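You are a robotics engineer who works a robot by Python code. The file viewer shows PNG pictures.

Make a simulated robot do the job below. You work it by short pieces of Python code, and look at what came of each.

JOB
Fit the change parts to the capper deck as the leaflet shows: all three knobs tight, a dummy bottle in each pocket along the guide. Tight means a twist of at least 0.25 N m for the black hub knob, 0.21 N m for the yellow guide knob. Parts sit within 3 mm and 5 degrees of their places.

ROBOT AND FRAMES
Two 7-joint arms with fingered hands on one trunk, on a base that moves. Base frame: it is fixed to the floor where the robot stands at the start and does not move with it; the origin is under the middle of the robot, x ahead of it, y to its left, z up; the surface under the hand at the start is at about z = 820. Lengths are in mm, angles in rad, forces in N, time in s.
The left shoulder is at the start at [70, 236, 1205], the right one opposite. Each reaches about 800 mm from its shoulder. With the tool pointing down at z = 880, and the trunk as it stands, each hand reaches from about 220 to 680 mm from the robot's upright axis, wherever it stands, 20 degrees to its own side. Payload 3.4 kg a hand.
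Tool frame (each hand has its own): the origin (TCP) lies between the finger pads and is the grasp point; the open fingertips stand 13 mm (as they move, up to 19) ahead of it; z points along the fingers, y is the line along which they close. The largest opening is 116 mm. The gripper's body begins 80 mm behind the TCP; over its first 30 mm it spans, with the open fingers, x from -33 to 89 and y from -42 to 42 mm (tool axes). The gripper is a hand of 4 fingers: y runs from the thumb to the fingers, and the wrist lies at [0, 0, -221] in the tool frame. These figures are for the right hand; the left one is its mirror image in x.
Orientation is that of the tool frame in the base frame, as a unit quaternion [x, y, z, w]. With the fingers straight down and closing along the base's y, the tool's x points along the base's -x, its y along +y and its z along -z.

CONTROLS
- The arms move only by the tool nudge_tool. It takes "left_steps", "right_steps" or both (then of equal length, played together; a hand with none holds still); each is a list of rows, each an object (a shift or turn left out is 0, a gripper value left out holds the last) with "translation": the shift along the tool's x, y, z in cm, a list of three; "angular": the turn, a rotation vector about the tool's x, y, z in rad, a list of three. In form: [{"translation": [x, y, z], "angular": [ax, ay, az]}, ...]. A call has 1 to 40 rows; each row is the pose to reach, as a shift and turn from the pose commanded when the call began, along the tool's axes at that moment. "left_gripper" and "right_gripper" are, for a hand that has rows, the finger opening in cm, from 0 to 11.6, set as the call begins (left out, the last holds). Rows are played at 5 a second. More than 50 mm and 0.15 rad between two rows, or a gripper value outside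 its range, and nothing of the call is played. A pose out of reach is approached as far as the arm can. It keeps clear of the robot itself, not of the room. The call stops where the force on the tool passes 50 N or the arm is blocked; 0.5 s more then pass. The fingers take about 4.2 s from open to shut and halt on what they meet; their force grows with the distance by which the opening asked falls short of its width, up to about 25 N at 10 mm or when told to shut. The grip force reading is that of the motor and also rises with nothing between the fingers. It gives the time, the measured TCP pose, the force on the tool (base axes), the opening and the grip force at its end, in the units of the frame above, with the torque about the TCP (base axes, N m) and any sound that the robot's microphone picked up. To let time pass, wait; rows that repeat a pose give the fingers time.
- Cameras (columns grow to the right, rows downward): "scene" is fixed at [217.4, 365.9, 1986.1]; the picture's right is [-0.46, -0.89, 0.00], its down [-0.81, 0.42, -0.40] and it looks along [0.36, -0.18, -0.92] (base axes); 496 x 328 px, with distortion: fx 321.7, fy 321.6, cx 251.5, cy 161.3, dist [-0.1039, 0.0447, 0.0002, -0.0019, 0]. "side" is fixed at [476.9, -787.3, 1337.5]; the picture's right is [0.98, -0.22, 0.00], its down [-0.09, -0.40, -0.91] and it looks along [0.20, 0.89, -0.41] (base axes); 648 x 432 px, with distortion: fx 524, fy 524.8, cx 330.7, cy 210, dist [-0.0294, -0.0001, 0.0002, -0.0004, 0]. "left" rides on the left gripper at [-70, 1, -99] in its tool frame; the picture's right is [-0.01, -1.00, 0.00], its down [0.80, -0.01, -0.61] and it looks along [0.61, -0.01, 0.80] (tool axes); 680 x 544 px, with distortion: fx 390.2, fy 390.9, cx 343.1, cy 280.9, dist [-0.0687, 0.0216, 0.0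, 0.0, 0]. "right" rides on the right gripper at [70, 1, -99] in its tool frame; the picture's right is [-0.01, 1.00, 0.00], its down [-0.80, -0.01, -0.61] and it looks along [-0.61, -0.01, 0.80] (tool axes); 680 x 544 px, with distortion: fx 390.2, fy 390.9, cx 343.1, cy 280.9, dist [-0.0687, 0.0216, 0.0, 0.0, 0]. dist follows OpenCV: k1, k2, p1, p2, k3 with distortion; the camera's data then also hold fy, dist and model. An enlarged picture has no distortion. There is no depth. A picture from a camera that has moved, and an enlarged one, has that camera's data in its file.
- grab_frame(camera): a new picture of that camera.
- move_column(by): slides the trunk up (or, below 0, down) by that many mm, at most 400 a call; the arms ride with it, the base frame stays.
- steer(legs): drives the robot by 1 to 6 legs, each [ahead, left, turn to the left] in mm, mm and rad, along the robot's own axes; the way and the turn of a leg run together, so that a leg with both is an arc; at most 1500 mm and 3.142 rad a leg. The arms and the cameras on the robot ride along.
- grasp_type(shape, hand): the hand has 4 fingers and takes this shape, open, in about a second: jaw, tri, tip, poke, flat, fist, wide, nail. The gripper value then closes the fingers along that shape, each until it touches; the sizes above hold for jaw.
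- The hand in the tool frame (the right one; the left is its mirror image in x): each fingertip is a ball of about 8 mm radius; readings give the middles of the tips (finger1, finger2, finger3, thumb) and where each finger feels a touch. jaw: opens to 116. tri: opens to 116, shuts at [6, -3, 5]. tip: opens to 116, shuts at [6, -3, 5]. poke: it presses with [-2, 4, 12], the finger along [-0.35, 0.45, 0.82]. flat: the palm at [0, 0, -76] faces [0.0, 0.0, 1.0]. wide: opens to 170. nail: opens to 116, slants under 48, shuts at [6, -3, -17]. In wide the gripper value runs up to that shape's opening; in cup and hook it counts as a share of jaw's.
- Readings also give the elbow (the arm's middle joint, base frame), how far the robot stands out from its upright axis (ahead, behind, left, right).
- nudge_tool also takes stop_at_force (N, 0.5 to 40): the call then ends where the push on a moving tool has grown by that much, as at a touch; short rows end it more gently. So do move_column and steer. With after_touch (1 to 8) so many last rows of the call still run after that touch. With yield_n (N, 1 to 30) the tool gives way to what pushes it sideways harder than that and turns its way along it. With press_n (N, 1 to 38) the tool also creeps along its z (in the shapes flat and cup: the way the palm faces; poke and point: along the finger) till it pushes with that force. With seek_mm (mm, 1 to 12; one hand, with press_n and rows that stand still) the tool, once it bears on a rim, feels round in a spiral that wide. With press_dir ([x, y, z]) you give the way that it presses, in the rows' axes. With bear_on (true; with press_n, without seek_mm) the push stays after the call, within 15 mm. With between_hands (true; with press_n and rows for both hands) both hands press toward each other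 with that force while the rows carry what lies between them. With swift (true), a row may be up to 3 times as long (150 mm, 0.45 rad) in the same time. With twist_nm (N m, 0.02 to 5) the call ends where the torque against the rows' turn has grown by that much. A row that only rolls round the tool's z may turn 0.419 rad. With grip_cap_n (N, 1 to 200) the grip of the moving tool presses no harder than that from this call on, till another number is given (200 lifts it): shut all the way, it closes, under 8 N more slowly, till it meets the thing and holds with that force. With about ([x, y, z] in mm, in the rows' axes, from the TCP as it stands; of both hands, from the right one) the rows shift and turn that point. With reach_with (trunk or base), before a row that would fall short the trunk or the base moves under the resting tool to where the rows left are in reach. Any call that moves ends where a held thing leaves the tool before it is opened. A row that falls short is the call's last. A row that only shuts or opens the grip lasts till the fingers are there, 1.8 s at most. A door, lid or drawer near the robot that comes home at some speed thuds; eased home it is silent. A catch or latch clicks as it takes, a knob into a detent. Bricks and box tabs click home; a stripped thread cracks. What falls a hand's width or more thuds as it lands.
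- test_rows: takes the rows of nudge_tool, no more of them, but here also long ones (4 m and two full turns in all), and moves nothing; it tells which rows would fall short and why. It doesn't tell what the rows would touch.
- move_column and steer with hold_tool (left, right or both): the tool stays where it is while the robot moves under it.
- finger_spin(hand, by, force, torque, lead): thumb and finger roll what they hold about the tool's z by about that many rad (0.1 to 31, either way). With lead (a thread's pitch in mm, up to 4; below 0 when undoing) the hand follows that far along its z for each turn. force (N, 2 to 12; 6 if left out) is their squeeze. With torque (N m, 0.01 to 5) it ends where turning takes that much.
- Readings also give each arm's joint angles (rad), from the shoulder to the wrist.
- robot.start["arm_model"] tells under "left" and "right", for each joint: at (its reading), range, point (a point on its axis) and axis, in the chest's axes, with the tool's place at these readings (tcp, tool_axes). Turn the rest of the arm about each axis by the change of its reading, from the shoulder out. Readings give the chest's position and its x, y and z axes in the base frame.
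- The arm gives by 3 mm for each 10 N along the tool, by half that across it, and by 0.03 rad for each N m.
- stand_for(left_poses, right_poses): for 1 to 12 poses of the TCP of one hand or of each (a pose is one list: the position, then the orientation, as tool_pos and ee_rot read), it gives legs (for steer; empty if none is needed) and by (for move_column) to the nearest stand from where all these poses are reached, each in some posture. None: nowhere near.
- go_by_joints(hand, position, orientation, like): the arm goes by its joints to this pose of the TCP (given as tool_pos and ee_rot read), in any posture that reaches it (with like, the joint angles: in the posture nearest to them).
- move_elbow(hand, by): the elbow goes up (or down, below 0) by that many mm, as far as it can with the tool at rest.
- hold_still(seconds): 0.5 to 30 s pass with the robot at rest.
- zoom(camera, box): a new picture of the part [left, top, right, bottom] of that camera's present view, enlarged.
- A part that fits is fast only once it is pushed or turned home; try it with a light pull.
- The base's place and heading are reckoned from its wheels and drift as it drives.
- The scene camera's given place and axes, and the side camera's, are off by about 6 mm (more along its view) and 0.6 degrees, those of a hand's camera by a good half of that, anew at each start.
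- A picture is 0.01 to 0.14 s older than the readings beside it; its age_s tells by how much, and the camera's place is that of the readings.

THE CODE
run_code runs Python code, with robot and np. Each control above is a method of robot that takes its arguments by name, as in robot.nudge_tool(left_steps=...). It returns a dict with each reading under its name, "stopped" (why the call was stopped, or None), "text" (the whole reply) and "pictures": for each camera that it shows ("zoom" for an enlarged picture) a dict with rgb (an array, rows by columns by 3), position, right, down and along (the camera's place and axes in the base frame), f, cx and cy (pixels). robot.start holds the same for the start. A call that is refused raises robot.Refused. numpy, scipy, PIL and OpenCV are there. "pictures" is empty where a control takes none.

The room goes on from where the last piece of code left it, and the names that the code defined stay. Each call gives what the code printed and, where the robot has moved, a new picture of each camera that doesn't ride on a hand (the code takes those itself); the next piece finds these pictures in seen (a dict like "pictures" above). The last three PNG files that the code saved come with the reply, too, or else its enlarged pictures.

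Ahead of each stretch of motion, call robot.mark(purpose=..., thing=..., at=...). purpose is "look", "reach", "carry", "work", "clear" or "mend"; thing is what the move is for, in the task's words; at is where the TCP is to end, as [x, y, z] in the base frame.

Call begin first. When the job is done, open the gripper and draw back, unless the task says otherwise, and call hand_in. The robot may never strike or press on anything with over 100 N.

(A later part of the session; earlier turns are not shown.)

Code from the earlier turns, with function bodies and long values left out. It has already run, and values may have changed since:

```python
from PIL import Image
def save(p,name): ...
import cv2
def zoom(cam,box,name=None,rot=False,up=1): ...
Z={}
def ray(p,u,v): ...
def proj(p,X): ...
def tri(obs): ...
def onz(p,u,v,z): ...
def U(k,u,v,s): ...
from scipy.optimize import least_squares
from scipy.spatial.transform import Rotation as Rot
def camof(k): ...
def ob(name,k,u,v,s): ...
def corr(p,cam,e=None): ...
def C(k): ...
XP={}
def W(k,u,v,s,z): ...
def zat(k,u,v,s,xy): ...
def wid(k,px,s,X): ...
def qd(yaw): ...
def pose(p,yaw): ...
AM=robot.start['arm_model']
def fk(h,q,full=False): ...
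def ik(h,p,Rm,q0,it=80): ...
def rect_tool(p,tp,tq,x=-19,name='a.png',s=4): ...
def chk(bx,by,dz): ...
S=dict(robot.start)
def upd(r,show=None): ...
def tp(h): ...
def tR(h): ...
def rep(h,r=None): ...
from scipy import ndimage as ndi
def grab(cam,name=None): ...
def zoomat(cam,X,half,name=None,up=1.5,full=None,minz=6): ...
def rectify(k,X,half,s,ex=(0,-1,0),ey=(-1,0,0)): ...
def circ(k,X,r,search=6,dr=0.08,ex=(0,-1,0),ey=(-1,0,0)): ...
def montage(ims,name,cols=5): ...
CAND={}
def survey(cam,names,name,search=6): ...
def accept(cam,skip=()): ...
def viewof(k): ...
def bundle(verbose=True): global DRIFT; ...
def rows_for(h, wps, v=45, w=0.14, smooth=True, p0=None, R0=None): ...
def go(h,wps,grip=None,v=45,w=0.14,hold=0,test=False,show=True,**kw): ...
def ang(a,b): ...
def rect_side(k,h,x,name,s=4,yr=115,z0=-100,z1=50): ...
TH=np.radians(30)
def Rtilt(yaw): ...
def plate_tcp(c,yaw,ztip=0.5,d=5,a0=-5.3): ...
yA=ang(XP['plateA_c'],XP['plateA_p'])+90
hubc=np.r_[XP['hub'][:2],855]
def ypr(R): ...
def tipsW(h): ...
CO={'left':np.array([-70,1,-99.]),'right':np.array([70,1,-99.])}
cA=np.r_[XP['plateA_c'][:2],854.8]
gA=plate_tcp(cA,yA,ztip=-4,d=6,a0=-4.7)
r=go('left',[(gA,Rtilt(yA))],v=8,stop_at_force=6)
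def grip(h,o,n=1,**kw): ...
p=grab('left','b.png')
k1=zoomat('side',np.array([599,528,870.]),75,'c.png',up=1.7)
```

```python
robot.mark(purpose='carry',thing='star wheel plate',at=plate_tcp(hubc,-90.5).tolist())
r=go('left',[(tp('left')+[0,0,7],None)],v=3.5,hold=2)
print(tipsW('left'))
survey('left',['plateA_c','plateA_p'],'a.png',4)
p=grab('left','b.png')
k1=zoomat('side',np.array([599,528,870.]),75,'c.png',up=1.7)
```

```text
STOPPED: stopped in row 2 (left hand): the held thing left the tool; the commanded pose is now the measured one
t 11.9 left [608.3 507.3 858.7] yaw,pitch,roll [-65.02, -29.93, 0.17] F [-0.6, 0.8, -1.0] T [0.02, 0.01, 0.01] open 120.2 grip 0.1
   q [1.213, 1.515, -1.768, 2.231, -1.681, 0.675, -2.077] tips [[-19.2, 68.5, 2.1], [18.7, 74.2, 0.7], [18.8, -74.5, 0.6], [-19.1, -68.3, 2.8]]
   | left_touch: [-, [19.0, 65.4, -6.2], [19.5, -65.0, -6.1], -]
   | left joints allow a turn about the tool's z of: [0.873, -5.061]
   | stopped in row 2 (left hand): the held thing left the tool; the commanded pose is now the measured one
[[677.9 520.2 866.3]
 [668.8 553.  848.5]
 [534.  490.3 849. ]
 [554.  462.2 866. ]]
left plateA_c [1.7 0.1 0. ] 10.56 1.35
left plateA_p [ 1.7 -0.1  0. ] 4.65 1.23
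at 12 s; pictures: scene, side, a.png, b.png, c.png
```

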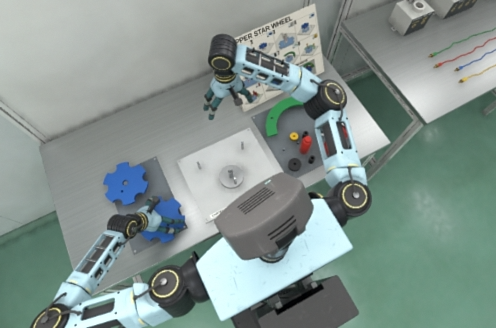

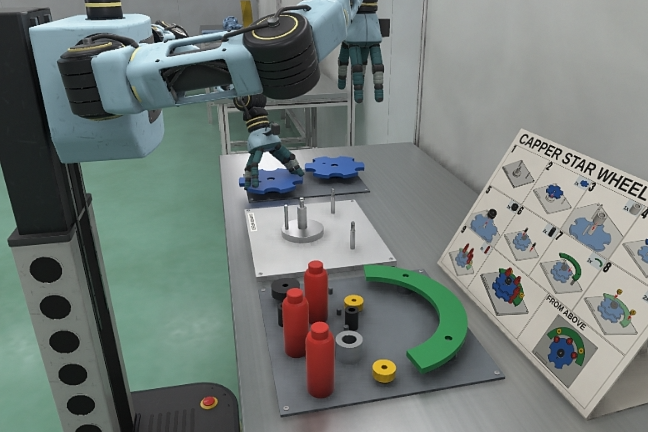

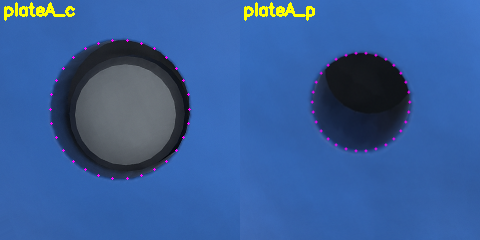

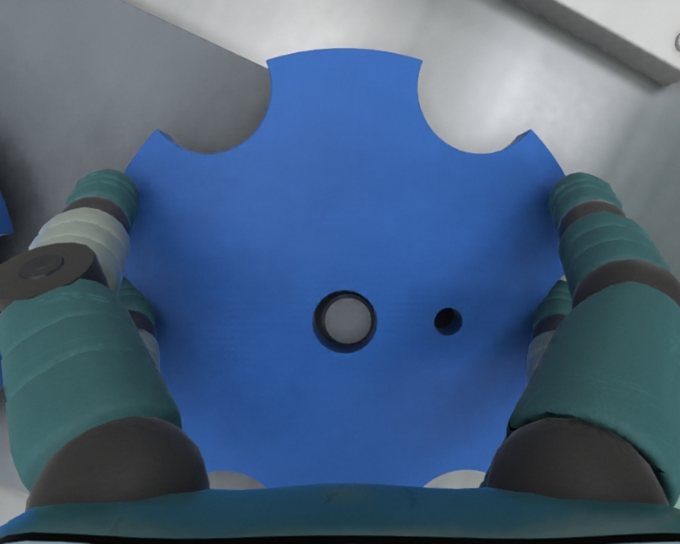

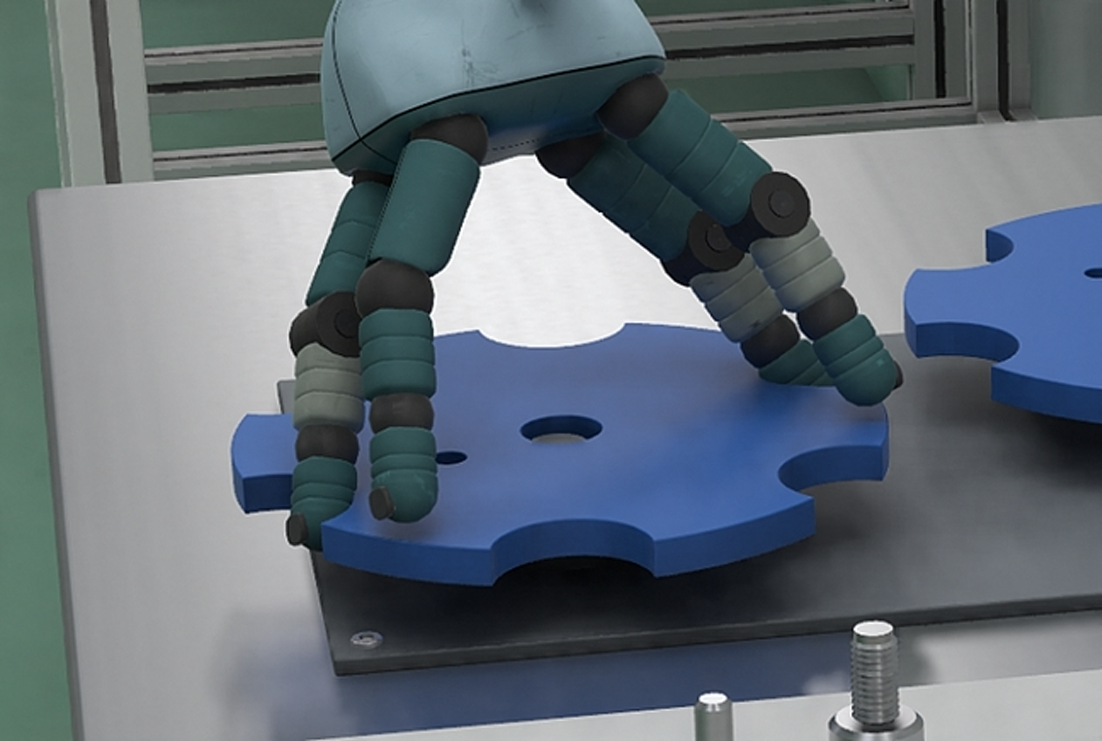

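```python
def Rtilt(yaw): return qd(np.radians(yaw))*Rot.from_rotvec([0,TH,0])
def plate_tcp(c,yaw,ztip=0.5,d=5,a0=4.7):
    a=qd(np.radians(yaw)).apply([1,0,0])
    return np.array(c)+a0*a-[0,0,d]-Rtilt(yaw).apply([-19,0,ztip])
cA=np.r_[XP['plateA_c'][:2]+[0.7,0],854.8]
yA2=yA+120
gA=plate_tcp(cA,yA2)
robot.mark(purpose='mend',thing='star wheel plate',at=gA.tolist())
wp=[(tp('left')+[0,0,4],None),(tp('left')+[0,0,22],None,18),(gA+[0,0,20],Rtilt(yA2))]
go('left',wp+[(gA,None),(gA+[0,0,90],None),(plate_tcp(hubc,29.5)+[0,0,90],Rtilt(29.5)),(plate_tcp(hubc,29.5),None),(plate_tcp(hubc,29.5)+[0,0,90],None),
  (plate_tcp(XP['plateB_c'],110),Rtilt(110)),(plate_tcp(hubc,149.5)+[0,0,90],Rtilt(149.5)),(plate_tcp(hubc,149.5)+[0,0,40],None)],test=True,v=90,w=.4)
rows=rows_for('left',wp)
T=np.array([[x,y,-6] for x in(-19,19) for y in(-83,83)])
print([round((tR('left').apply(Rot.from_rotvec(r['angular']).apply(T)+np.array(r['translation'])*10)+tp('left'))[:,2].min()) for r in rows])
go('left',wp,grip=150)
survey('left',['plateA_c','plateA_p','pt_nl','pt_nr','dk_nl'],'a.png',4)
p=grab('left','b.png')
survey('scene',['plateA_c','plateA_p'],'c.png',4)
```

```text
27 rows: left hand would fall short: row 14, 16, 22, 23, 24, 25, 26 (row 14: the arm would meet the other arm; short by 11.0 mm and 0.017 rad; another posture of the arm reaches the last pose; with reach_with the robot looks for a place from which the rows are in reach)
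left fingertips at the last pose, as now bent (base frame): [[604.0, 169.0, 888.0], [629.0, 148.0, 909.0], [704.0, 276.0, 909.0], [673.0, 287.0, 888.0]]
[858, 876, 872, 868, 865, 862, 861, 860, 860, 860, 860, 859, 860, 860, 862, 864, 867, 871, 875]
t 16.3 left [586.3 510.2 880.3] yaw,pitch,roll [55.02, 30.11, 0.12] F [-0.4, 0.3, -0.3] T [0.04, -0.01, 0.0] open 151.4 grip 0.1
   q [1.306, 1.283, -1.689, 1.957, -1.239, 1.246, -0.073] tips [[-19.2, 83.3, -6.1], [19.6, 82.8, -5.6], [18.9, -83.1, -5.9], [-18.9, -84.3, -5.7]]
   | left joints allow a turn about the tool's z of: [2.967, -3.142]
left plateA_c [2.3 2.4 0. ] 10.39 1.2
left plateA_p [-3.6 -0.1  0. ] 4.6 0.03
left pt_nr [-0.6 -0.9  0. ] 3.65 0.03
left dk_nl [ 0.9 -0.1  0. ] 3.79 0.6
scene plateA_c [0.4 1.5 0. ] 10.43 0.87
scene plateA_p [ 0.9 -3.8  0. ] 4.23 0.04
at 16 s; pictures: scene, side, a.png, b.png, c.png
```

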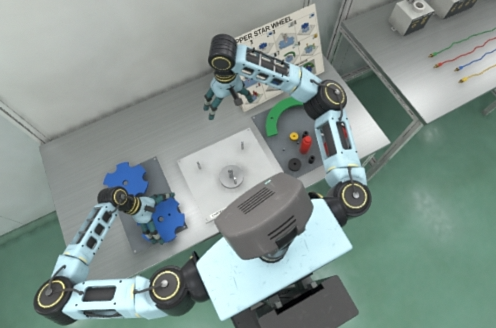

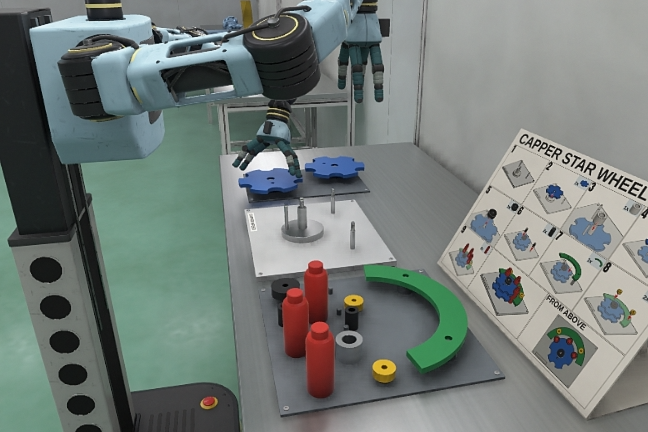

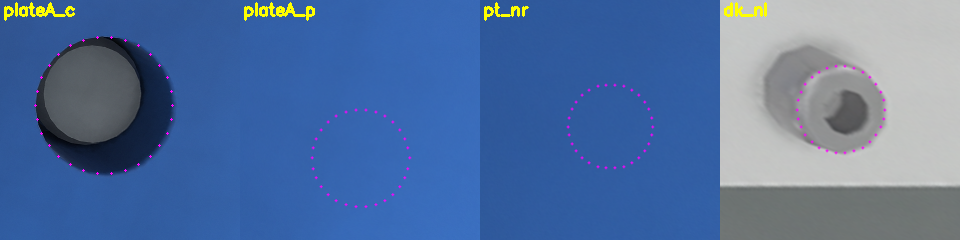

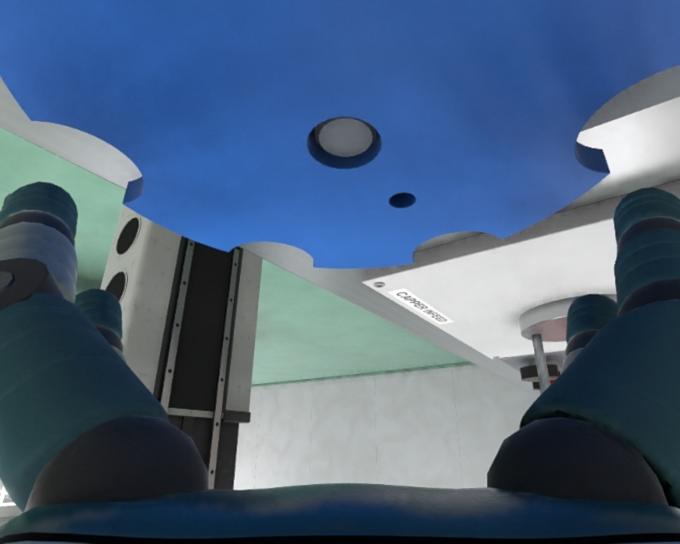

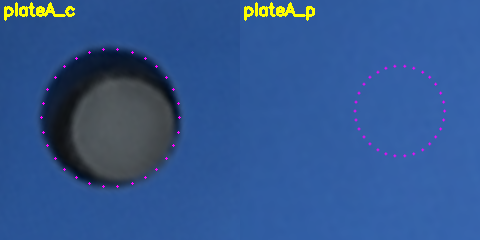

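```python
accept('left',skip=['plateA_c','plateA_p','pt_nr']); CAND['scene']={}
bundle(['plateA_c','hub','pin'])
full=grab('left')
pp=onz(corr(full,'left'),402,200,855.3); print(pp)
def meas(cam,X,r,search=4,full=None,dr=0.08):
    X=np.array(X,float); k=zoomat(cam,X,r*1.2+search+4,full=full); Xn,rr,sco,im=circ(k,X,r,search,dr)
    return Xn,rr,sco,im,(C(k),*proj(C(k),Xn))
ims=[];R_={}
for n,X,r_ in [('c',np.r_[cA[:2],855.3],10.55),('p',pp,4.6)]:
    o=[]
    for cam in ['left','scene','side']:
        m=meas(cam,X,r_); print(n,cam,m[0],round(m[1],2),round(m[2],2)); ims.append(m[3]); o.append(m[4])
    R_[n]=tri(o); print(R_[n])
print(ang(R_['c'][0],R_['p'][0])); montage(ims,'a.png',3)
```

```text
scene [-2.1 -2.3  7.1 -6.5  4.8 -0.1] [2.2 2.5 2.2 2.  1.8 1.7]
side [-0.6 -1.4  4.5  3.8 -2.9  2.4] [2.4 1.5 2.8 0.8 1.7 1.2]
left [-0.7  2.7 -0.8 -3.1 -2.4 -0.4] [0.6 1.  1.  1.7 1.6 2. ]
right [ 0.2  0.2  0.4  1.9  3.9 -0.1] [1.1 1.1 1.1 1.7 1.7 1.8]
plateA_c [598.8 527.6 855.7] [0.4 0.7 1.2]
hub [634.6 231.8 914.9] [0.6 1.  1.2]
pin [600.8 232.  902.5] [0.6 1.  1.2]
drift [-1.4 -0.8 -1.2] cost 18.1 164
[601.2 496.  855.3]
c left [600.1 529.7 855.3] 10.45 1.22
c scene [599.3 529.1 855.3] 10.44 0.86
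c side [599.4 529.8 855.3] 10.53 0.92
(array([599.5, 529.3, 855.1]), [0.4, 0.2, 0.4])
p left [601.2 495.8 855.3] 4.56 1.35
p scene [600.4 495.1 855.3] 4.41 0.86
p side [600.6 495.7 855.3] 4.59 0.91
(array([600.7, 495.3, 855.1]), [0.3, 0.3, 0.3])
-88.0642302410721
at 16 s; pictures: a.png
```

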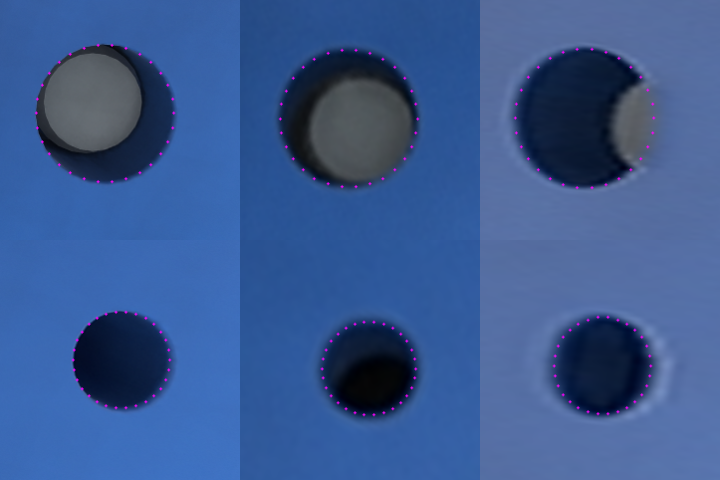

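```python
cA=np.r_[R_['c'][0][:2]+[.2,.1],855.1]; aA=-88.1
def ikW(h,p,R,q0=None):
    ch=np.array(S['chest position']);A=np.array(S['chest axes']).T
    q,ep,er=ik(h,A.T@(np.array(p)-ch),A.T@R.as_matrix(),S[h+'_joint angles'] if q0 is None else q0)
    return q,ep,er,A@fk(h,q,True)[2][3]+ch
for y in(-30.4,29.6):
    for dz in (0,80):
        q,ep,er,el=ikW('left',plate_tcp(hubc,y)+[0,0,dz],Rtilt(y)); print(y,dz,np.round(q,2).tolist(),round(ep,1),round(er,3),el)
print(XP['spacer'],S['chest position'])
go('right',[([650,-150,1040],-150)],test=True)
# leaflet corners
for n,a,b in [('bl',('r_1',245,205,1),None),('tl',('r_1',227,487,1),None)]:
    print(n,[W(a[0],a[1],a[2],1,z) for z in (822,1050,1080)])
print(tri([(C('r_1'),227,487),(corr(seen['side'],'side'),521,128)]),tri([(C('r_1'),245,205),(corr(seen['side'],'side'),438,264)]))
```

```text
-30.4 0 [1.33, -0.15, -1.77, 0.96, -1.37, 1.73, -0.96] 0.1 0.0 [ 567.4  441.7 1134.7]
-30.4 80 [1.48, -0.1, -1.69, 1.1, -1.27, 1.84, -0.87] 0.1 0.001 [ 578.4  457.2 1174.6]
29.6 0 [1.28, 0.2, -1.67, 1.33, -1.28, 1.33, -0.01] 0.1 0.0 [ 572.2  537.4 1122.5]
29.6 80 [1.42, 0.24, -1.6, 1.44, -1.19, 1.42, 0.1] 0.1 0.0 [ 579.6  549.  1160.1]
[ 636.3 -174.8  855.2] [244.0, 276.7, 1202.7]
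19 rows: every row is in reach
right fingertips at the last pose, as now bent (base frame): [[699.0, -198.0, 1035.0], [666.0, -217.0, 1035.0], [600.0, -103.0, 1035.0], [633.0, -84.0, 1035.0]]
bl [array([878.1,  54.9, 822. ]), array([ 767. ,  118.7, 1050. ]), array([ 752.3,  127.2, 1080. ])]
tl [array([1604.2, -109.4,  822. ]), array([1104.7,   42.3, 1050. ]), array([1039. ,   62.3, 1080. ])]
(array([1023.9,   66.9, 1086.7]), [0.2, 0.2]) (array([876.6,  55.5, 823.7]), [0.6, 0.6])
at 16 s; pictures: scene, side
```

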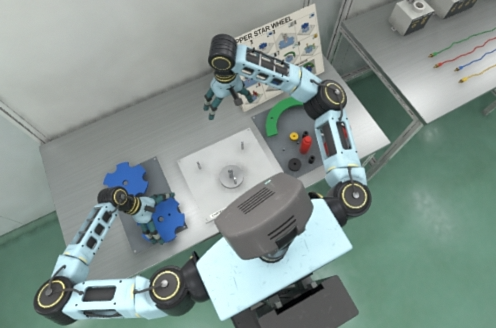

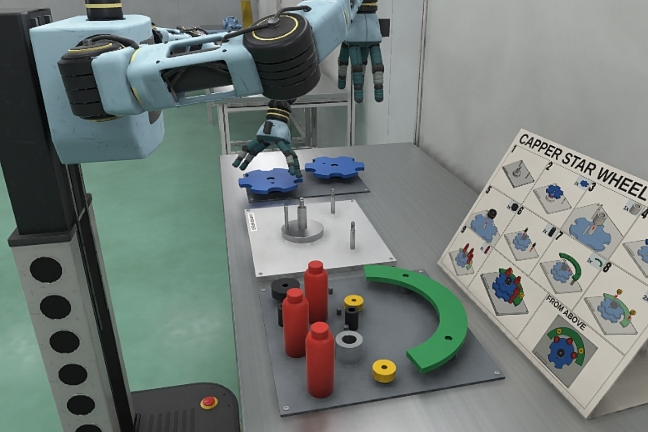

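```python
yA2=aA+150
gA=plate_tcp(cA,yA2)
robot.mark(purpose='reach',thing='star wheel plate',at=gA.tolist())
r=go('left',[(gA+[0,0,14],Rtilt(yA2)),(gA,None)],v=8,w=0.07,stop_at_force=6)
print(gA,tipsW('left'))
if not r['stopped']:
    grip('left',122,n=2)
    print(tipsW('left'))
p=grab('left','b.png')
k1=zoomat('side',np.array([599,528,870.]),75,'c.png',up=1.7)
```

```text
t 17.8 left [590.3 512.1 859.7] yaw,pitch,roll [62.03, 29.59, -0.07] F [0.0, -0.6, 0.1] T [-0.01, 0.0, -0.05] open 151.4 grip 0.0
   q [1.26, 1.297, -1.703, 1.948, -1.264, 1.148, -0.003] tips [[-19.2, 83.3, -6.1], [19.6, 82.8, -5.6], [18.9, -83.1, -5.9], [-18.9, -84.3, -5.7]]
   | left joints allow a turn about the tool's z of: [2.967, -2.967]
[589.9 511.  860. ] [[526.  568.6 855.6]
 [510.5 538.3 874.3]
 [657.4 461.2 874.1]
 [673.8 489.6 855.2]]
t 19.4 left [591.1 511.2 862. ] yaw,pitch,roll [61.95, 29.51, -0.14] F [0.3, -0.3, 3.6] T [0.06, 0.0, -0.05] open 123.6 grip 3.2
   q [1.264, 1.299, -1.702, 1.948, -1.264, 1.15, -0.002] tips [[-19.4, 73.3, 1.1], [18.1, 61.8, 6.3], [18.7, -61.6, 5.7], [-18.8, -71.9, 0.8]]
   | left_mean force: [0.62, 0.06, 2.83]
   | left_touch: [[-20.2, 66.6, -3.8], -, -, [-19.7, -64.5, -3.6]]
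   | right_mean force: [0.0, -0.13, 0.05]
   | left joints allow a turn about the tool's z of: [2.967, -2.967]
[[534.1 560.1 851.7]
 [527.7 523.6 865.6]
 [636.5 465.4 866.1]
 [662.  491.5 851.9]]
at 19 s; pictures: scene, side, b.png, c.png
```

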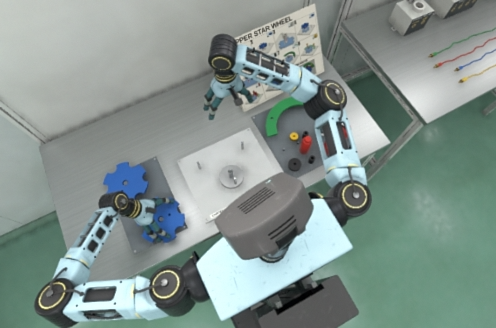

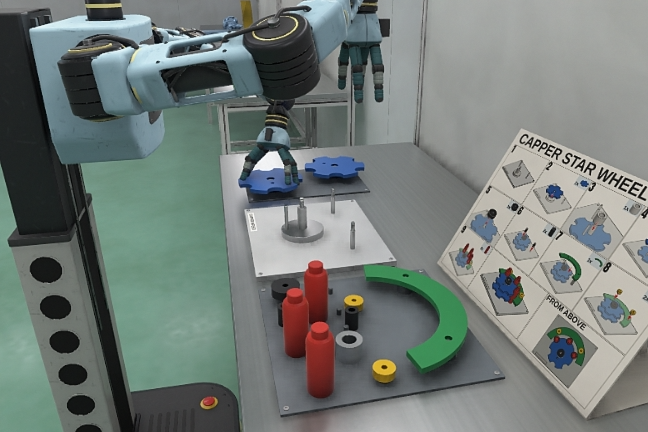

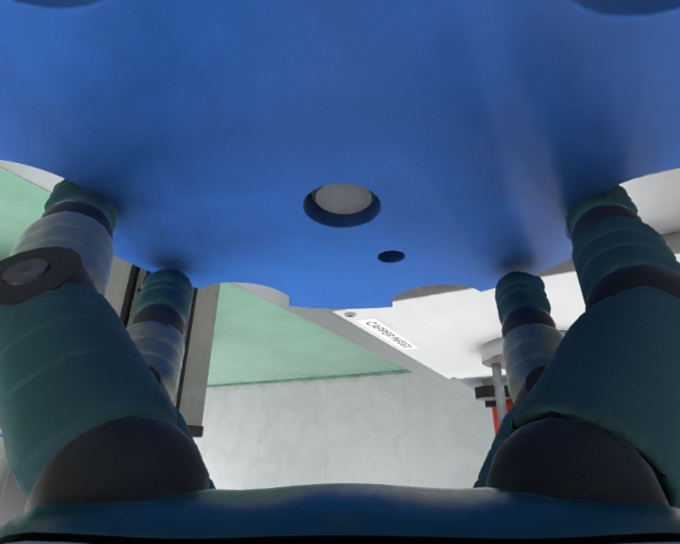

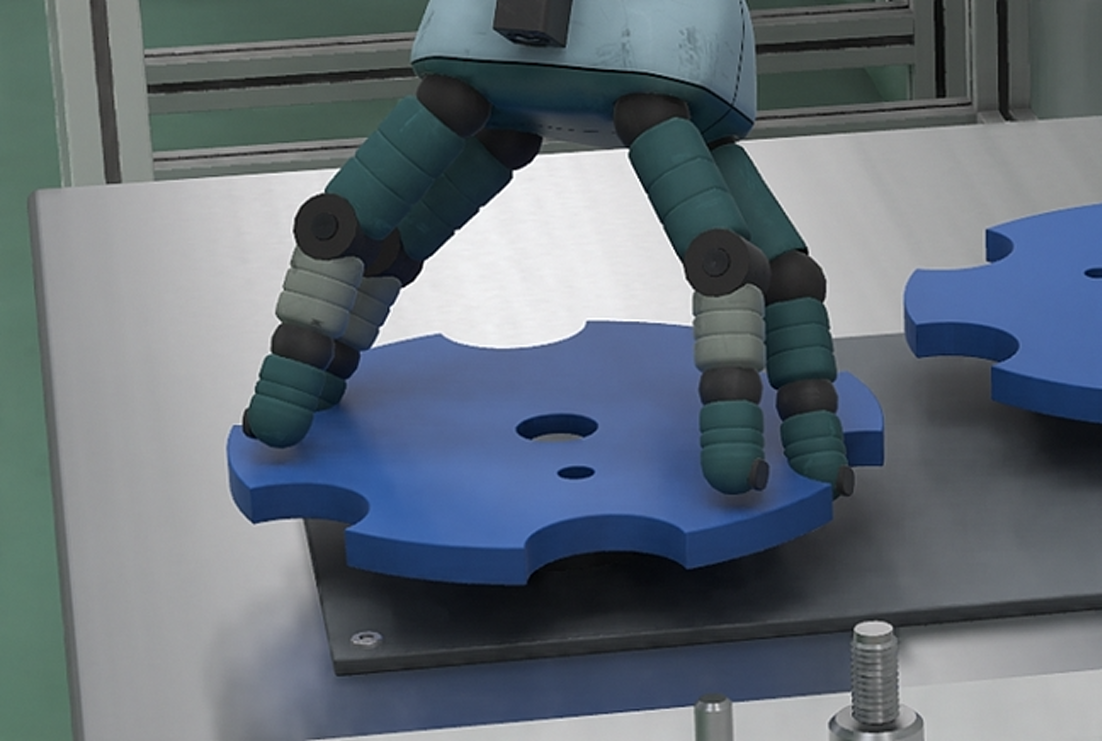

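```python
grip('left',113,n=2)
print(tipsW('left'))
p=grab('left','b.png')
k1=zoomat('side',np.array([599,528,870.]),75,'c.png',up=1.7)
```

```text
t 20.7 left [590.3 511.5 860.9] yaw,pitch,roll [61.95, 29.51, -0.14] F [1.0, -0.6, 8.4] T [0.02, 0.0, 0.04] open 121.6 grip 21.2
   q [1.264, 1.299, -1.702, 1.948, -1.264, 1.152, 0.0] tips [[-19.0, 72.4, 0.8], [18.9, 48.7, 7.2], [18.6, -50.2, 7.6], [-18.3, -71.0, 1.8]]
   | left_mean force: [0.75, -0.1, 6.52]
   | left_touch: [[-19.0, 66.3, -2.6], [14.8, 55.0, 15.7], [14.0, -55.6, 16.5], [-19.2, -64.3, -3.1]]
   | right_mean force: [0.0, 0.43, 0.24]
   | left joints allow a turn about the tool's z of: [2.967, -2.967]
[[534.  559.8 851. ]
 [537.9 516.8 864.1]
 [625.2 470.3 863.3]
 [660.  491.4 850.1]]
at 21 s; pictures: scene, side, b.png, c.png
```

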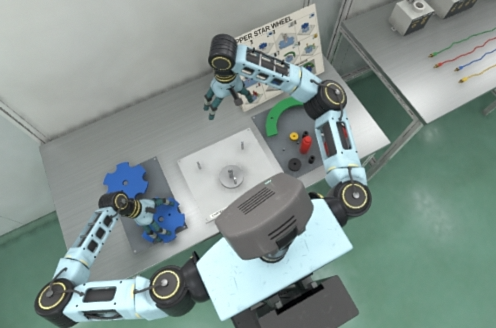

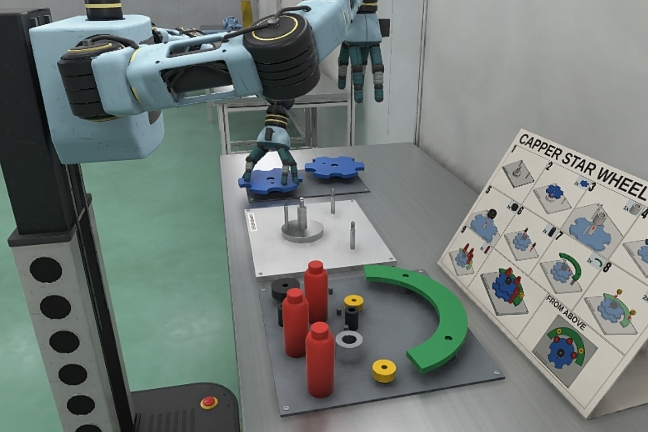

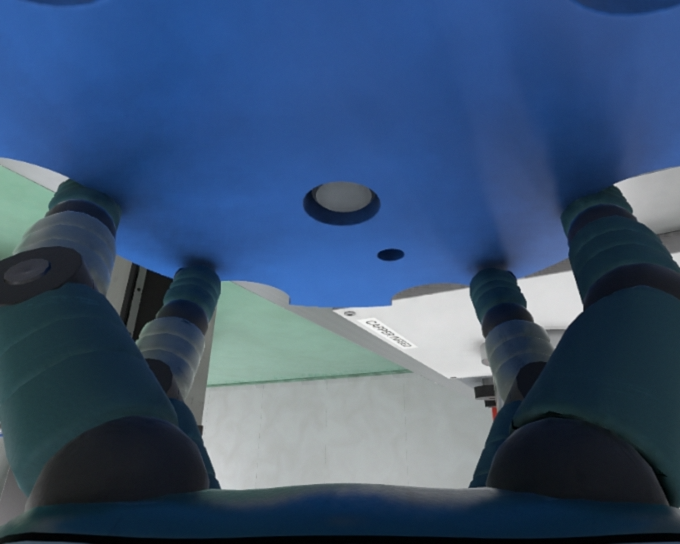

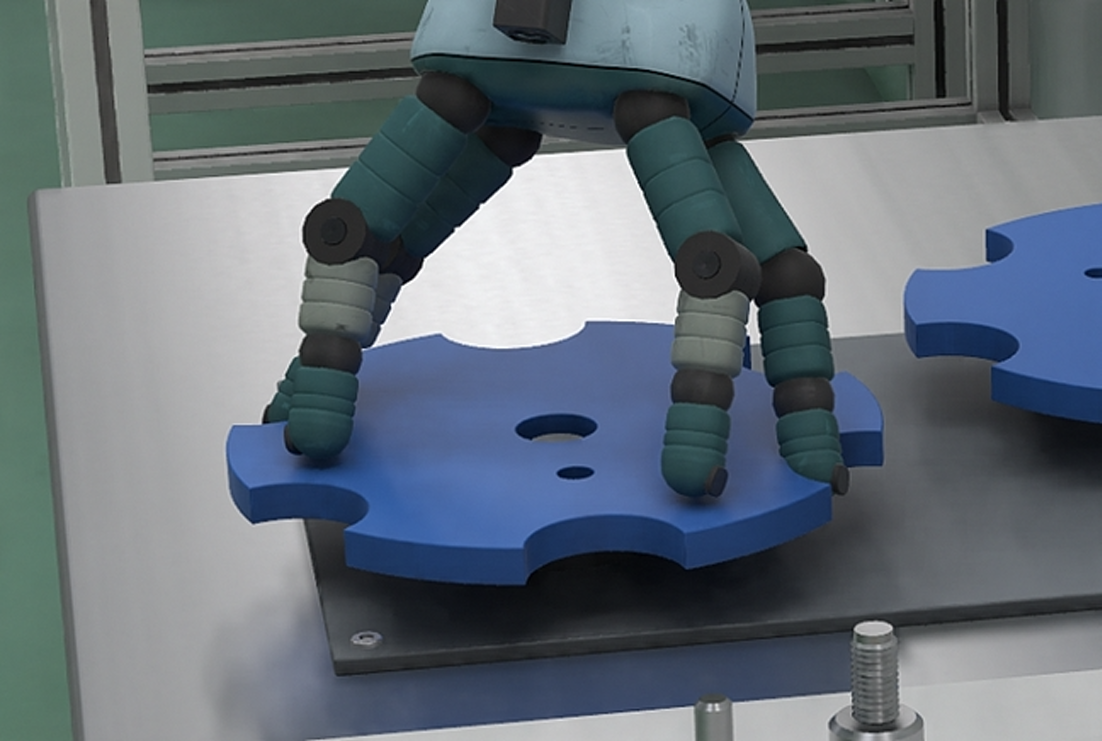

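```python
robot.mark(purpose='carry',thing='star wheel plate',at=plate_tcp(hubc,-30.4).tolist())
p0=tp('left')
r=go('left',[(p0+[0,0,12],None,4),(p0+[0,0,28],None,8)])
def plate_pose(cg,pg,cams=('left','scene','side'),name='a.png',search=5):
    ims=[];R_={}
    for n,X,r_ in [('c',cg,10.55),('p',pg,4.6)]:
        o=[]
        for cam in cams:
            m=meas(cam,X,r_,search); print(n,cam,m[0],round(m[1],2),round(m[2],2)); ims.append(m[3])
            if m[2]>0.45: o.append(m[4])
        R_[n]=tri(o) if len(o)>1 else None; print(R_[n]); R_[n+'o']=o
    if R_['c'] and R_['p']: print('angle',ang(R_['c'][0],R_['p'][0]))
    montage(ims,name,len(cams)); return R_
d=tp('left')-p0
R_=plate_pose(cA+d,cA+d+34*np.array([np.cos(np.radians(aA)),np.sin(np.radians(aA)),0]))
p=grab('left','b.png')
k1=zoomat('side',np.array([599,528,880.]),75,'c.png',up=1.7)
```

```text
STOPPED: stopped in row 5 (left hand): the held thing left the tool; the commanded pose is now the measured one
t 22.4 left [591.6 512.2 887.9] yaw,pitch,roll [62.11, 29.67, -0.15] F [-0.3, 0.1, 0.0] T [0.03, 0.06, 0.01] open 108.0 grip 0.0
   q [1.3, 1.332, -1.663, 1.99, -1.237, 1.213, 0.028] tips [[-19.3, 57.4, 5.8], [19.2, 57.7, 6.2], [19.2, -57.8, 6.7], [-19.7, -60.6, 4.9]]
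   | left joints allow a turn about the tool's z of: [2.967, -2.967]
   | stopped in row 5 (left hand): the held thing left the tool; the commanded pose is now the measured one
c left [605.4 525.2 882.1] 10.61 0.09
c scene [605.2 525.4 882.1] 11.19 0.08
c side [600.8 525.2 882.1] 9.78 0.41
None
p left [605.9 500.4 882.1] 4.82 0.15
p scene [600.3 500.9 882.1] 4.97 0.1
p side [603.4 492.8 882.1] 4.23 0.04
None
at 22 s; pictures: scene, side, a.png, b.png, c.png
```

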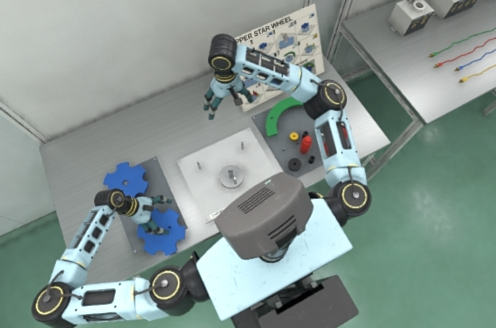

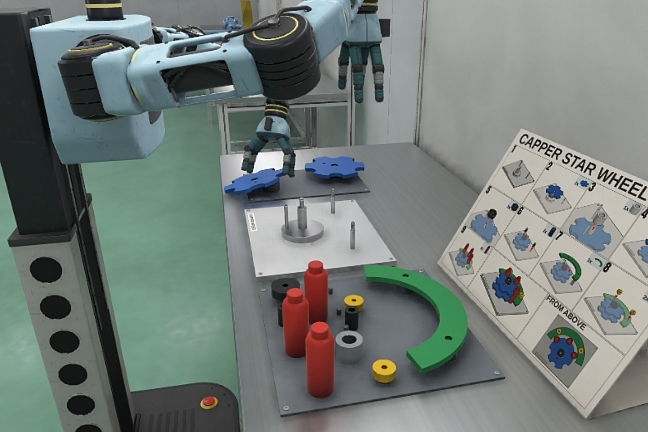

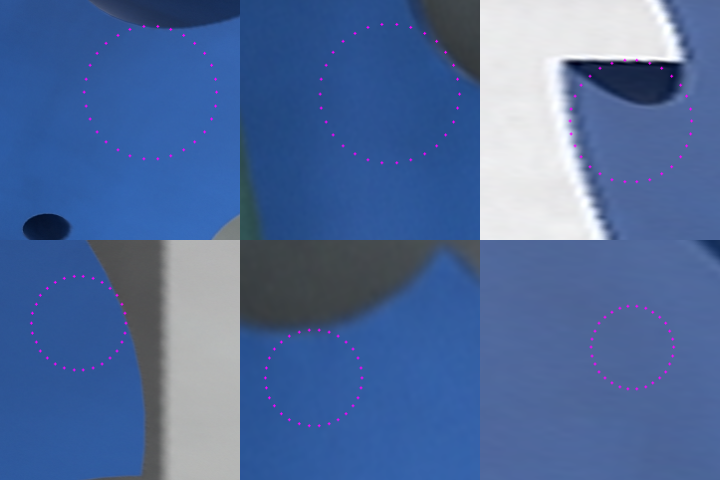

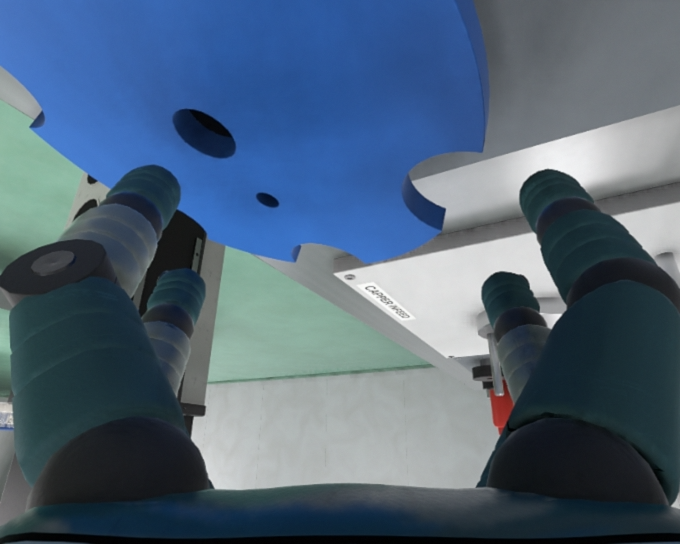

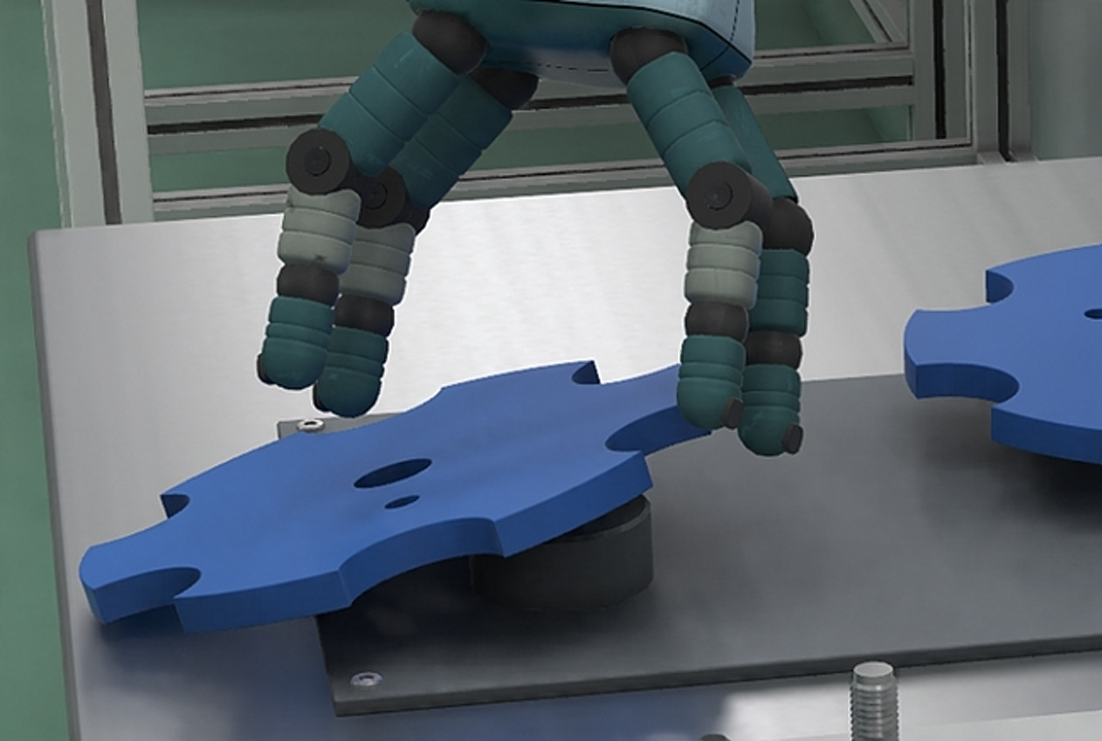

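```python
k2=zoomat('scene',np.array([570,540,845.]),110,'a.png',up=2)
k3=zoomat('side',np.array([570,540,845.]),70,'b.png',up=1.7)
Z['l_3']=p
c=tri([(C(k1),393/1.7,473/1.7),(C('l_3'),205,133)]);pp=tri([(C(k1),402/1.7,501/1.7),(C('l_3'),267.5,199.5)]);print(c,pp)
```

```text
(array([558.1, 546.4, 851.1]), [0.3, 0.3]) (array([557.8, 512.4, 855.8]), [0.2, 0.2])
at 22 s; pictures: a.png, b.png
```

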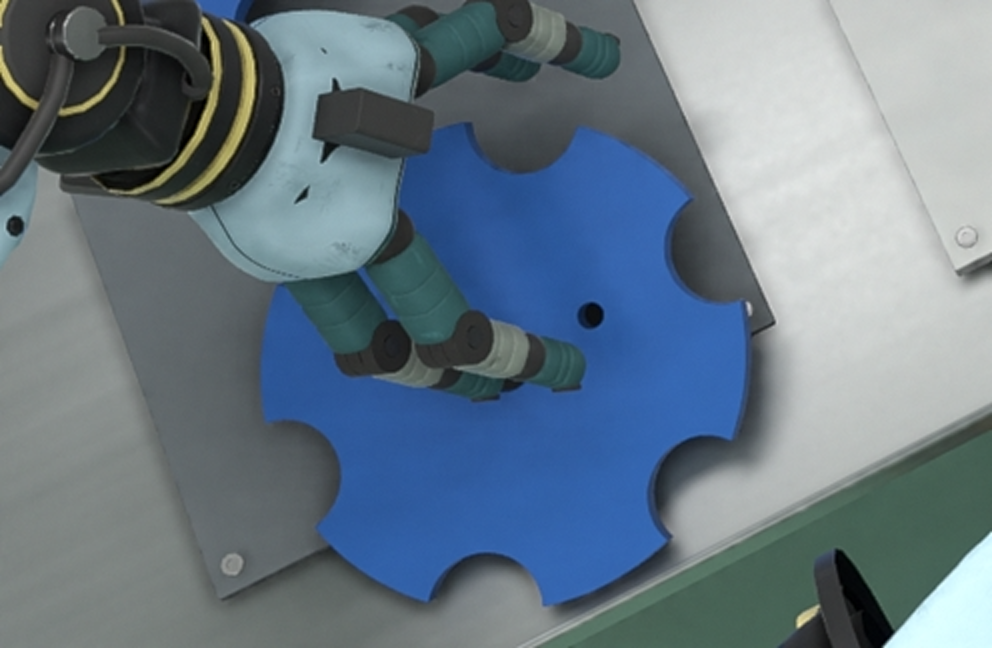

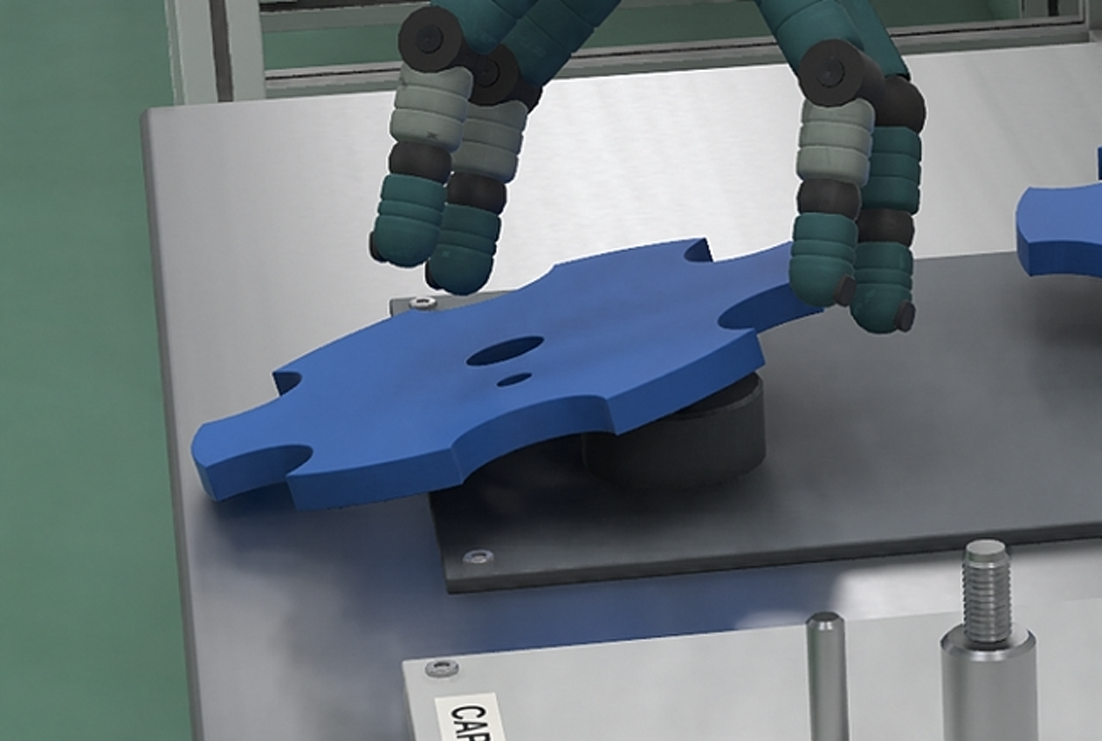

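```python
def star_model(R=85.3,Rp=85.3,rp=19.7):
    P_=[];N=[]
    for t in np.radians(np.arange(0,360,1.5)):
        q=R*np.array([np.cos(t),np.sin(t)])
        if min(np.linalg.norm(q-Rp*np.array([np.cos(a),np.sin(a)])) for a in np.radians(range(0,360,60)))>rp+1: P_.append(q);N.append(q/R)
    for a in np.radians(range(0,360,60)):
        c=Rp*np.array([np.cos(a),np.sin(a)])
        for t in np.radians(np.arange(0,360,7)):
            n=np.array([np.cos(t),np.sin(t)]);q=c+rp*n
            if np.linalg.norm(q)<R-1: P_.append(q);N.append(-n)
    for c,r_,st in[((0,0),10.55,10),((34,0),4.6,20)]:
        for t in np.radians(np.arange(0,360,st)):
            n=np.array([np.cos(t),np.sin(t)]);P_.append(c+r_*n);N.append(-n)
    return np.c_[P_,np.zeros(len(P_))],np.c_[N,np.zeros(len(N))]
STAR=star_model()
def fit_model(M,ks,c,R,name='a.png',ranges=(14,8,5,3,3),col=2,fixtilt=False):
    P_,N=M; ims={k:np.asarray(Z[k]['rgb']).astype(float) for k in ks}
    # 'blueness' (or greenness) of the top face
    F={k:ndi.gaussian_filter(im[...,col]-im[...,0],0.8) for k,im in ims.items()}
    for rg in ranges:
        data=[]
        for k in ks:
            p=C(k);X=R.apply(P_)+c;uv=proj(p,X);t=proj(p,X+R.apply(np.cross(N,[0,0,1]))*.1)-uv;no=proj(p,X+R.apply(N)*.1)-uv
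            n=np.c_[t[:,1],-t[:,0]];n/=np.linalg.norm(n,axis=1)[:,None];n*=np.sign((n*no).sum(1))[:,None]
            s=np.arange(-rg-2,rg+2.01,.25);co=uv[:,None]+s[None,:,None]*n[:,None]
            pr=ndi.map_coordinates(F[k],[co[...,1],co[...,0]],order=1,mode='nearest');g=-np.gradient(pr,axis=1)*4
            j=g[:,8:-8].argmax(1)+8;i=np.arange(len(j));H,Wd=F[k].shape
            top=np.percentile(pr[i,j-8],70)
            ok=(g[i,j]>5)&(j>8)&(j<len(s)-9)&(uv[:,0]>3)&(uv[:,0]<Wd-3)&(uv[:,1]>3)&(uv[:,1]<H-3)&(pr[i,j-8]>0.7*top)&((X-p['position'])@p['along']>15)
            data.append((p,P_[ok],co[i,j][ok],n[ok]))
        def res(x):
            R2=Rot.from_rotvec(x[3:]/100)*R
            return np.concatenate([((proj(p,R2.apply(Q)+c+x[:3])-e)*n).sum(1) for p,Q,e,n in data if len(Q)>1]+[x*0.02,(R2.apply([0,0,1])[:2]*1e4 if fixtilt else [])])
        s=least_squares(res,np.zeros(6),loss='cauchy',f_scale=max(rg/4,0.7)); c=c+s.x[:3];R=Rot.from_rotvec(s.x[3:]/100)*R
    n=R.apply([0,0,1]);x=R.apply([1,0,0])
    print('centre',c,'tilt %.1f toward %.0f'%(np.degrees(np.arccos(n[2])),np.degrees(np.arctan2(n[1],n[0]))),'angle %.1f'%np.degrees(np.arctan2(x[1],x[0])),'n',[len(d[1]) for d in data],'med px %.2f'%np.median(np.abs(s.fun)))
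    if name:
        out=[]
        for k in ks:
            im=ims[k].astype('uint8');sc=440/im.shape[0];im=cv2.resize(im,None,fx=sc,fy=sc);X=R.apply(P_)+c;p=C(k)
            for (u,v),zz in zip(proj(p,X),(X-p['position'])@p['along']):
                if zz>15 and abs(u)<3000 and abs(v)<3000: cv2.circle(im,(int((u+.5)*sc),int((v+.5)*sc)),1,(255,255,0),-1)
            out.append(im)
        Image.fromarray(np.hstack(out)).save(name)
    return c,R
R0=Rot.from_rotvec(np.radians(16)*np.array([-np.sin(np.radians(152)),np.cos(np.radians(152)),0]))*Rot.from_euler('z',-90,degrees=True)
cA,RA=fit_model(STAR,[k2,k3,'l_3'],c[0],R0)
Pb=RA.apply(STAR[0]-[0,0,10])+cA; print(Pb[Pb[:,2].argmin()],Pb[Pb[:,2].argmax()],Pb[:,0].min())
for a in range(0,360,30): print(a,'pocket' if a%60==0 else 'tooth',RA.apply((65.5 if a%60==0 else 85.3)*np.array([np.cos(np.radians(a)),np.sin(np.radians(a)),0]))+cA)
```

```text
centre [557.7 545.8 851.3] tilt 15.3 toward 152 angle -90.3 n [240, 257, 198] med px 0.50
[480.  564.5 819.9] [640.1 524.6 863.5] 477.0469925168858
0 pocket [557.3 480.8 859.7]
30 tooth [598.8 473.5 870.6]
60 pocket [612.7 514.7 868.6]
90 tooth [640.7 547.8 871. ]
120 pocket [613.1 579.6 860.3]
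150 tooth [599.6 620.1 851.8]
180 pocket [558.1 610.8 843. ]
210 tooth [516.6 618.1 832.1]
240 pocket [502.7 576.9 834.1]
270 tooth [474.7 543.8 831.7]
300 pocket [502.3 512.  842.4]
330 tooth [515.8 471.5 850.9]
at 22 s; pictures: a.png
```

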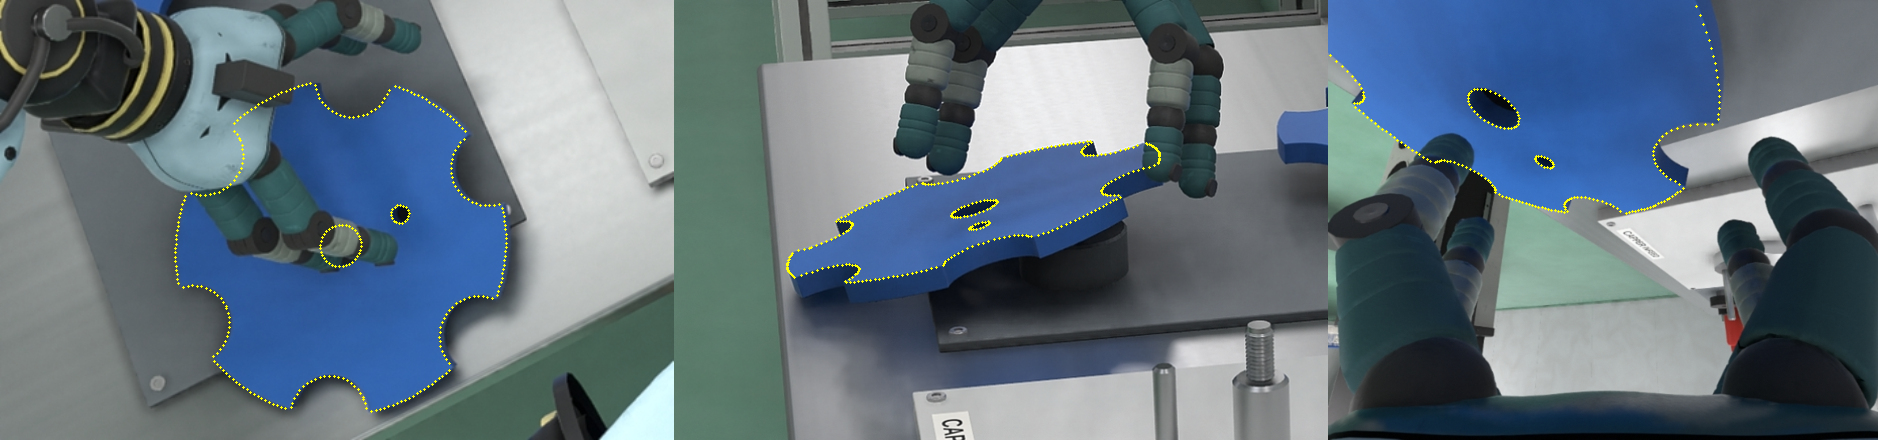

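```python
SG={'left':-1,'right':1}
def tooth_pose(h,c,Rp,ta,lean=12,d=6.0,ztip=8.0,Rn=74.0,thumb_in=True):
    # c,Rp: plate top centre and rotation (x toward the pin hole); ta: tooth angle on the plate
    rad=Rp.apply([np.cos(np.radians(ta)),np.sin(np.radians(ta)),0]); up=Rp.apply([0,0,1]); L=np.radians(lean)
    z=-(np.cos(L)*up+np.sin(L)*rad); inw=-np.cos(L)*rad+np.sin(L)*up
    x=inw*SG[h]*(1 if thumb_in else -1); y=np.cross(z,x)
    return c+Rn*rad-d*up-19*inw-ztip*z, Rot.from_matrix(np.c_[x,y,z])
def Rz(a): return Rot.from_euler('z',a,degrees=True)
pegA=np.r_[XP['plateA_c'][:2]+[0,0.3],855.]; cB=np.r_[XP['plateB_c'][:2],855.]; hubc=np.r_[XP['hub'][:2],855.5]
for nm,c_,R_p,tl,tr_ in [('A now',cA,RA,None,30),('A peg',pegA,Rz(-90),210,30),('A up',pegA+[0,0,80],Rz(-90),210,30),('A hub up',hubc+[0,0,80],Rz(180),210,30),('A hub',hubc,Rz(180),210,30),('B',cB,Rz(140),270,90),('B hub',hubc+[0,0,40],Rz(180),270,90)]:
    for h,t in (('left',tl),('right',tr_)):
        if t is None: continue
        p_,R=tooth_pose(h,c_,R_p,t); q0=np.array(AM[h]['at']); q0[6]=np.clip(q0[6]-SG[h]*np.radians(ypr(R)[0]),-2.9,2.9)
        q,ep,er,el=ikW(h,p_,R,q0); print(nm,h,p_,ypr(R),np.round(q,2).tolist(),round(ep,1),round(er,3),el)
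```

```text
A now right [603.6 465.7 870.5] [-58.6  -1.1  -7.8] [1.26, -0.32, -1.66, 1.23, 1.16, -1.43, 1.04] 0.2 0.0 [ 548.4  151.9 1124.1]
A peg left [551.7 609.5 852.9] [-60. -12.  -0.] [1.18, 1.74, -1.72, 2.3, -1.79, 0.95, -2.05] 0.0 0.0 [ 292.8  786.2 1205.5]
A peg right [645.9 446.3 852.9] [-60.  12.  -0.] [1.18, -0.22, -1.52, 1.03, 1.33, -1.35, 0.71] 0.2 0.0 [ 551.6  127.1 1104.6]
A up left [551.7 609.5 932.9] [-60. -12.  -0.] [1.35, 1.86, -1.59, 2.4, -1.59, 1.19, -2.09] 0.1 0.0 [ 261.9  782.3 1213.1]
A up right [645.9 446.3 932.9] [-60.  12.  -0.] [1.33, -0.19, -1.45, 1.15, 1.43, -1.47, 0.79] 0.1 0.0 [ 566.3  119.4 1142.8]
A hub up left [716.3 278.9 933.4] [-150.  -12.   -0.] [1.43, 0.25, -1.54, 1.3, -1.49, 1.53, -3.0] 0.2 0.145 [ 580.3  550.7 1165.4]
A hub up right [553.  184.6 933.4] [-150.   12.    0.] [1.19, 0.83, -1.46, 2.48, 1.09, -1.57, 2.66] 0.1 0.0 [ 502.4 -142.3 1128.3]
A hub left [716.3 278.9 853.4] [-150.  -12.   -0.] [1.32, 0.21, -1.63, 1.2, -1.55, 1.39, -3.0] 0.3 0.21 [ 575.1  539.4 1132.4]
A hub right [553.  184.6 853.4] [-150.   12.    0.] [1.01, 0.82, -1.59, 2.37, 0.82, -1.44, 2.62] 0.1 0.0 [ 485.4 -141.2 1092.4]
B left [849.3 670.7 852.9] [-130.  -12.    0.] [1.32, 0.44, -1.4, 0.21, -1.54, 1.48, -3.0] 25.8 1.043 [ 563.4  601.9 1142.4]
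B right [728.1 526.3 852.9] [-130.   12.    0.] [1.22, -0.4, -1.46, 0.19, 1.15, -1.17, 1.66] 159.8 0.234 [ 537.1  172.4 1122.4]
B hub left [634.6 326.  893.4] [-90. -12.   0.] [1.34, 0.67, -1.62, 1.98, -1.76, 1.26, -1.82] 0.0 0.0 [ 537.   658.2 1148.4]
B hub right [634.6 137.5 893.4] [-90.  12.  -0.] [1.07, 0.95, -1.32, 2.08, 1.33, -1.38, 1.09] 0.0 0.0 [ 472.8 -166.5 1121. ]
at 22 s; pictures: none, as the robot has not moved
```

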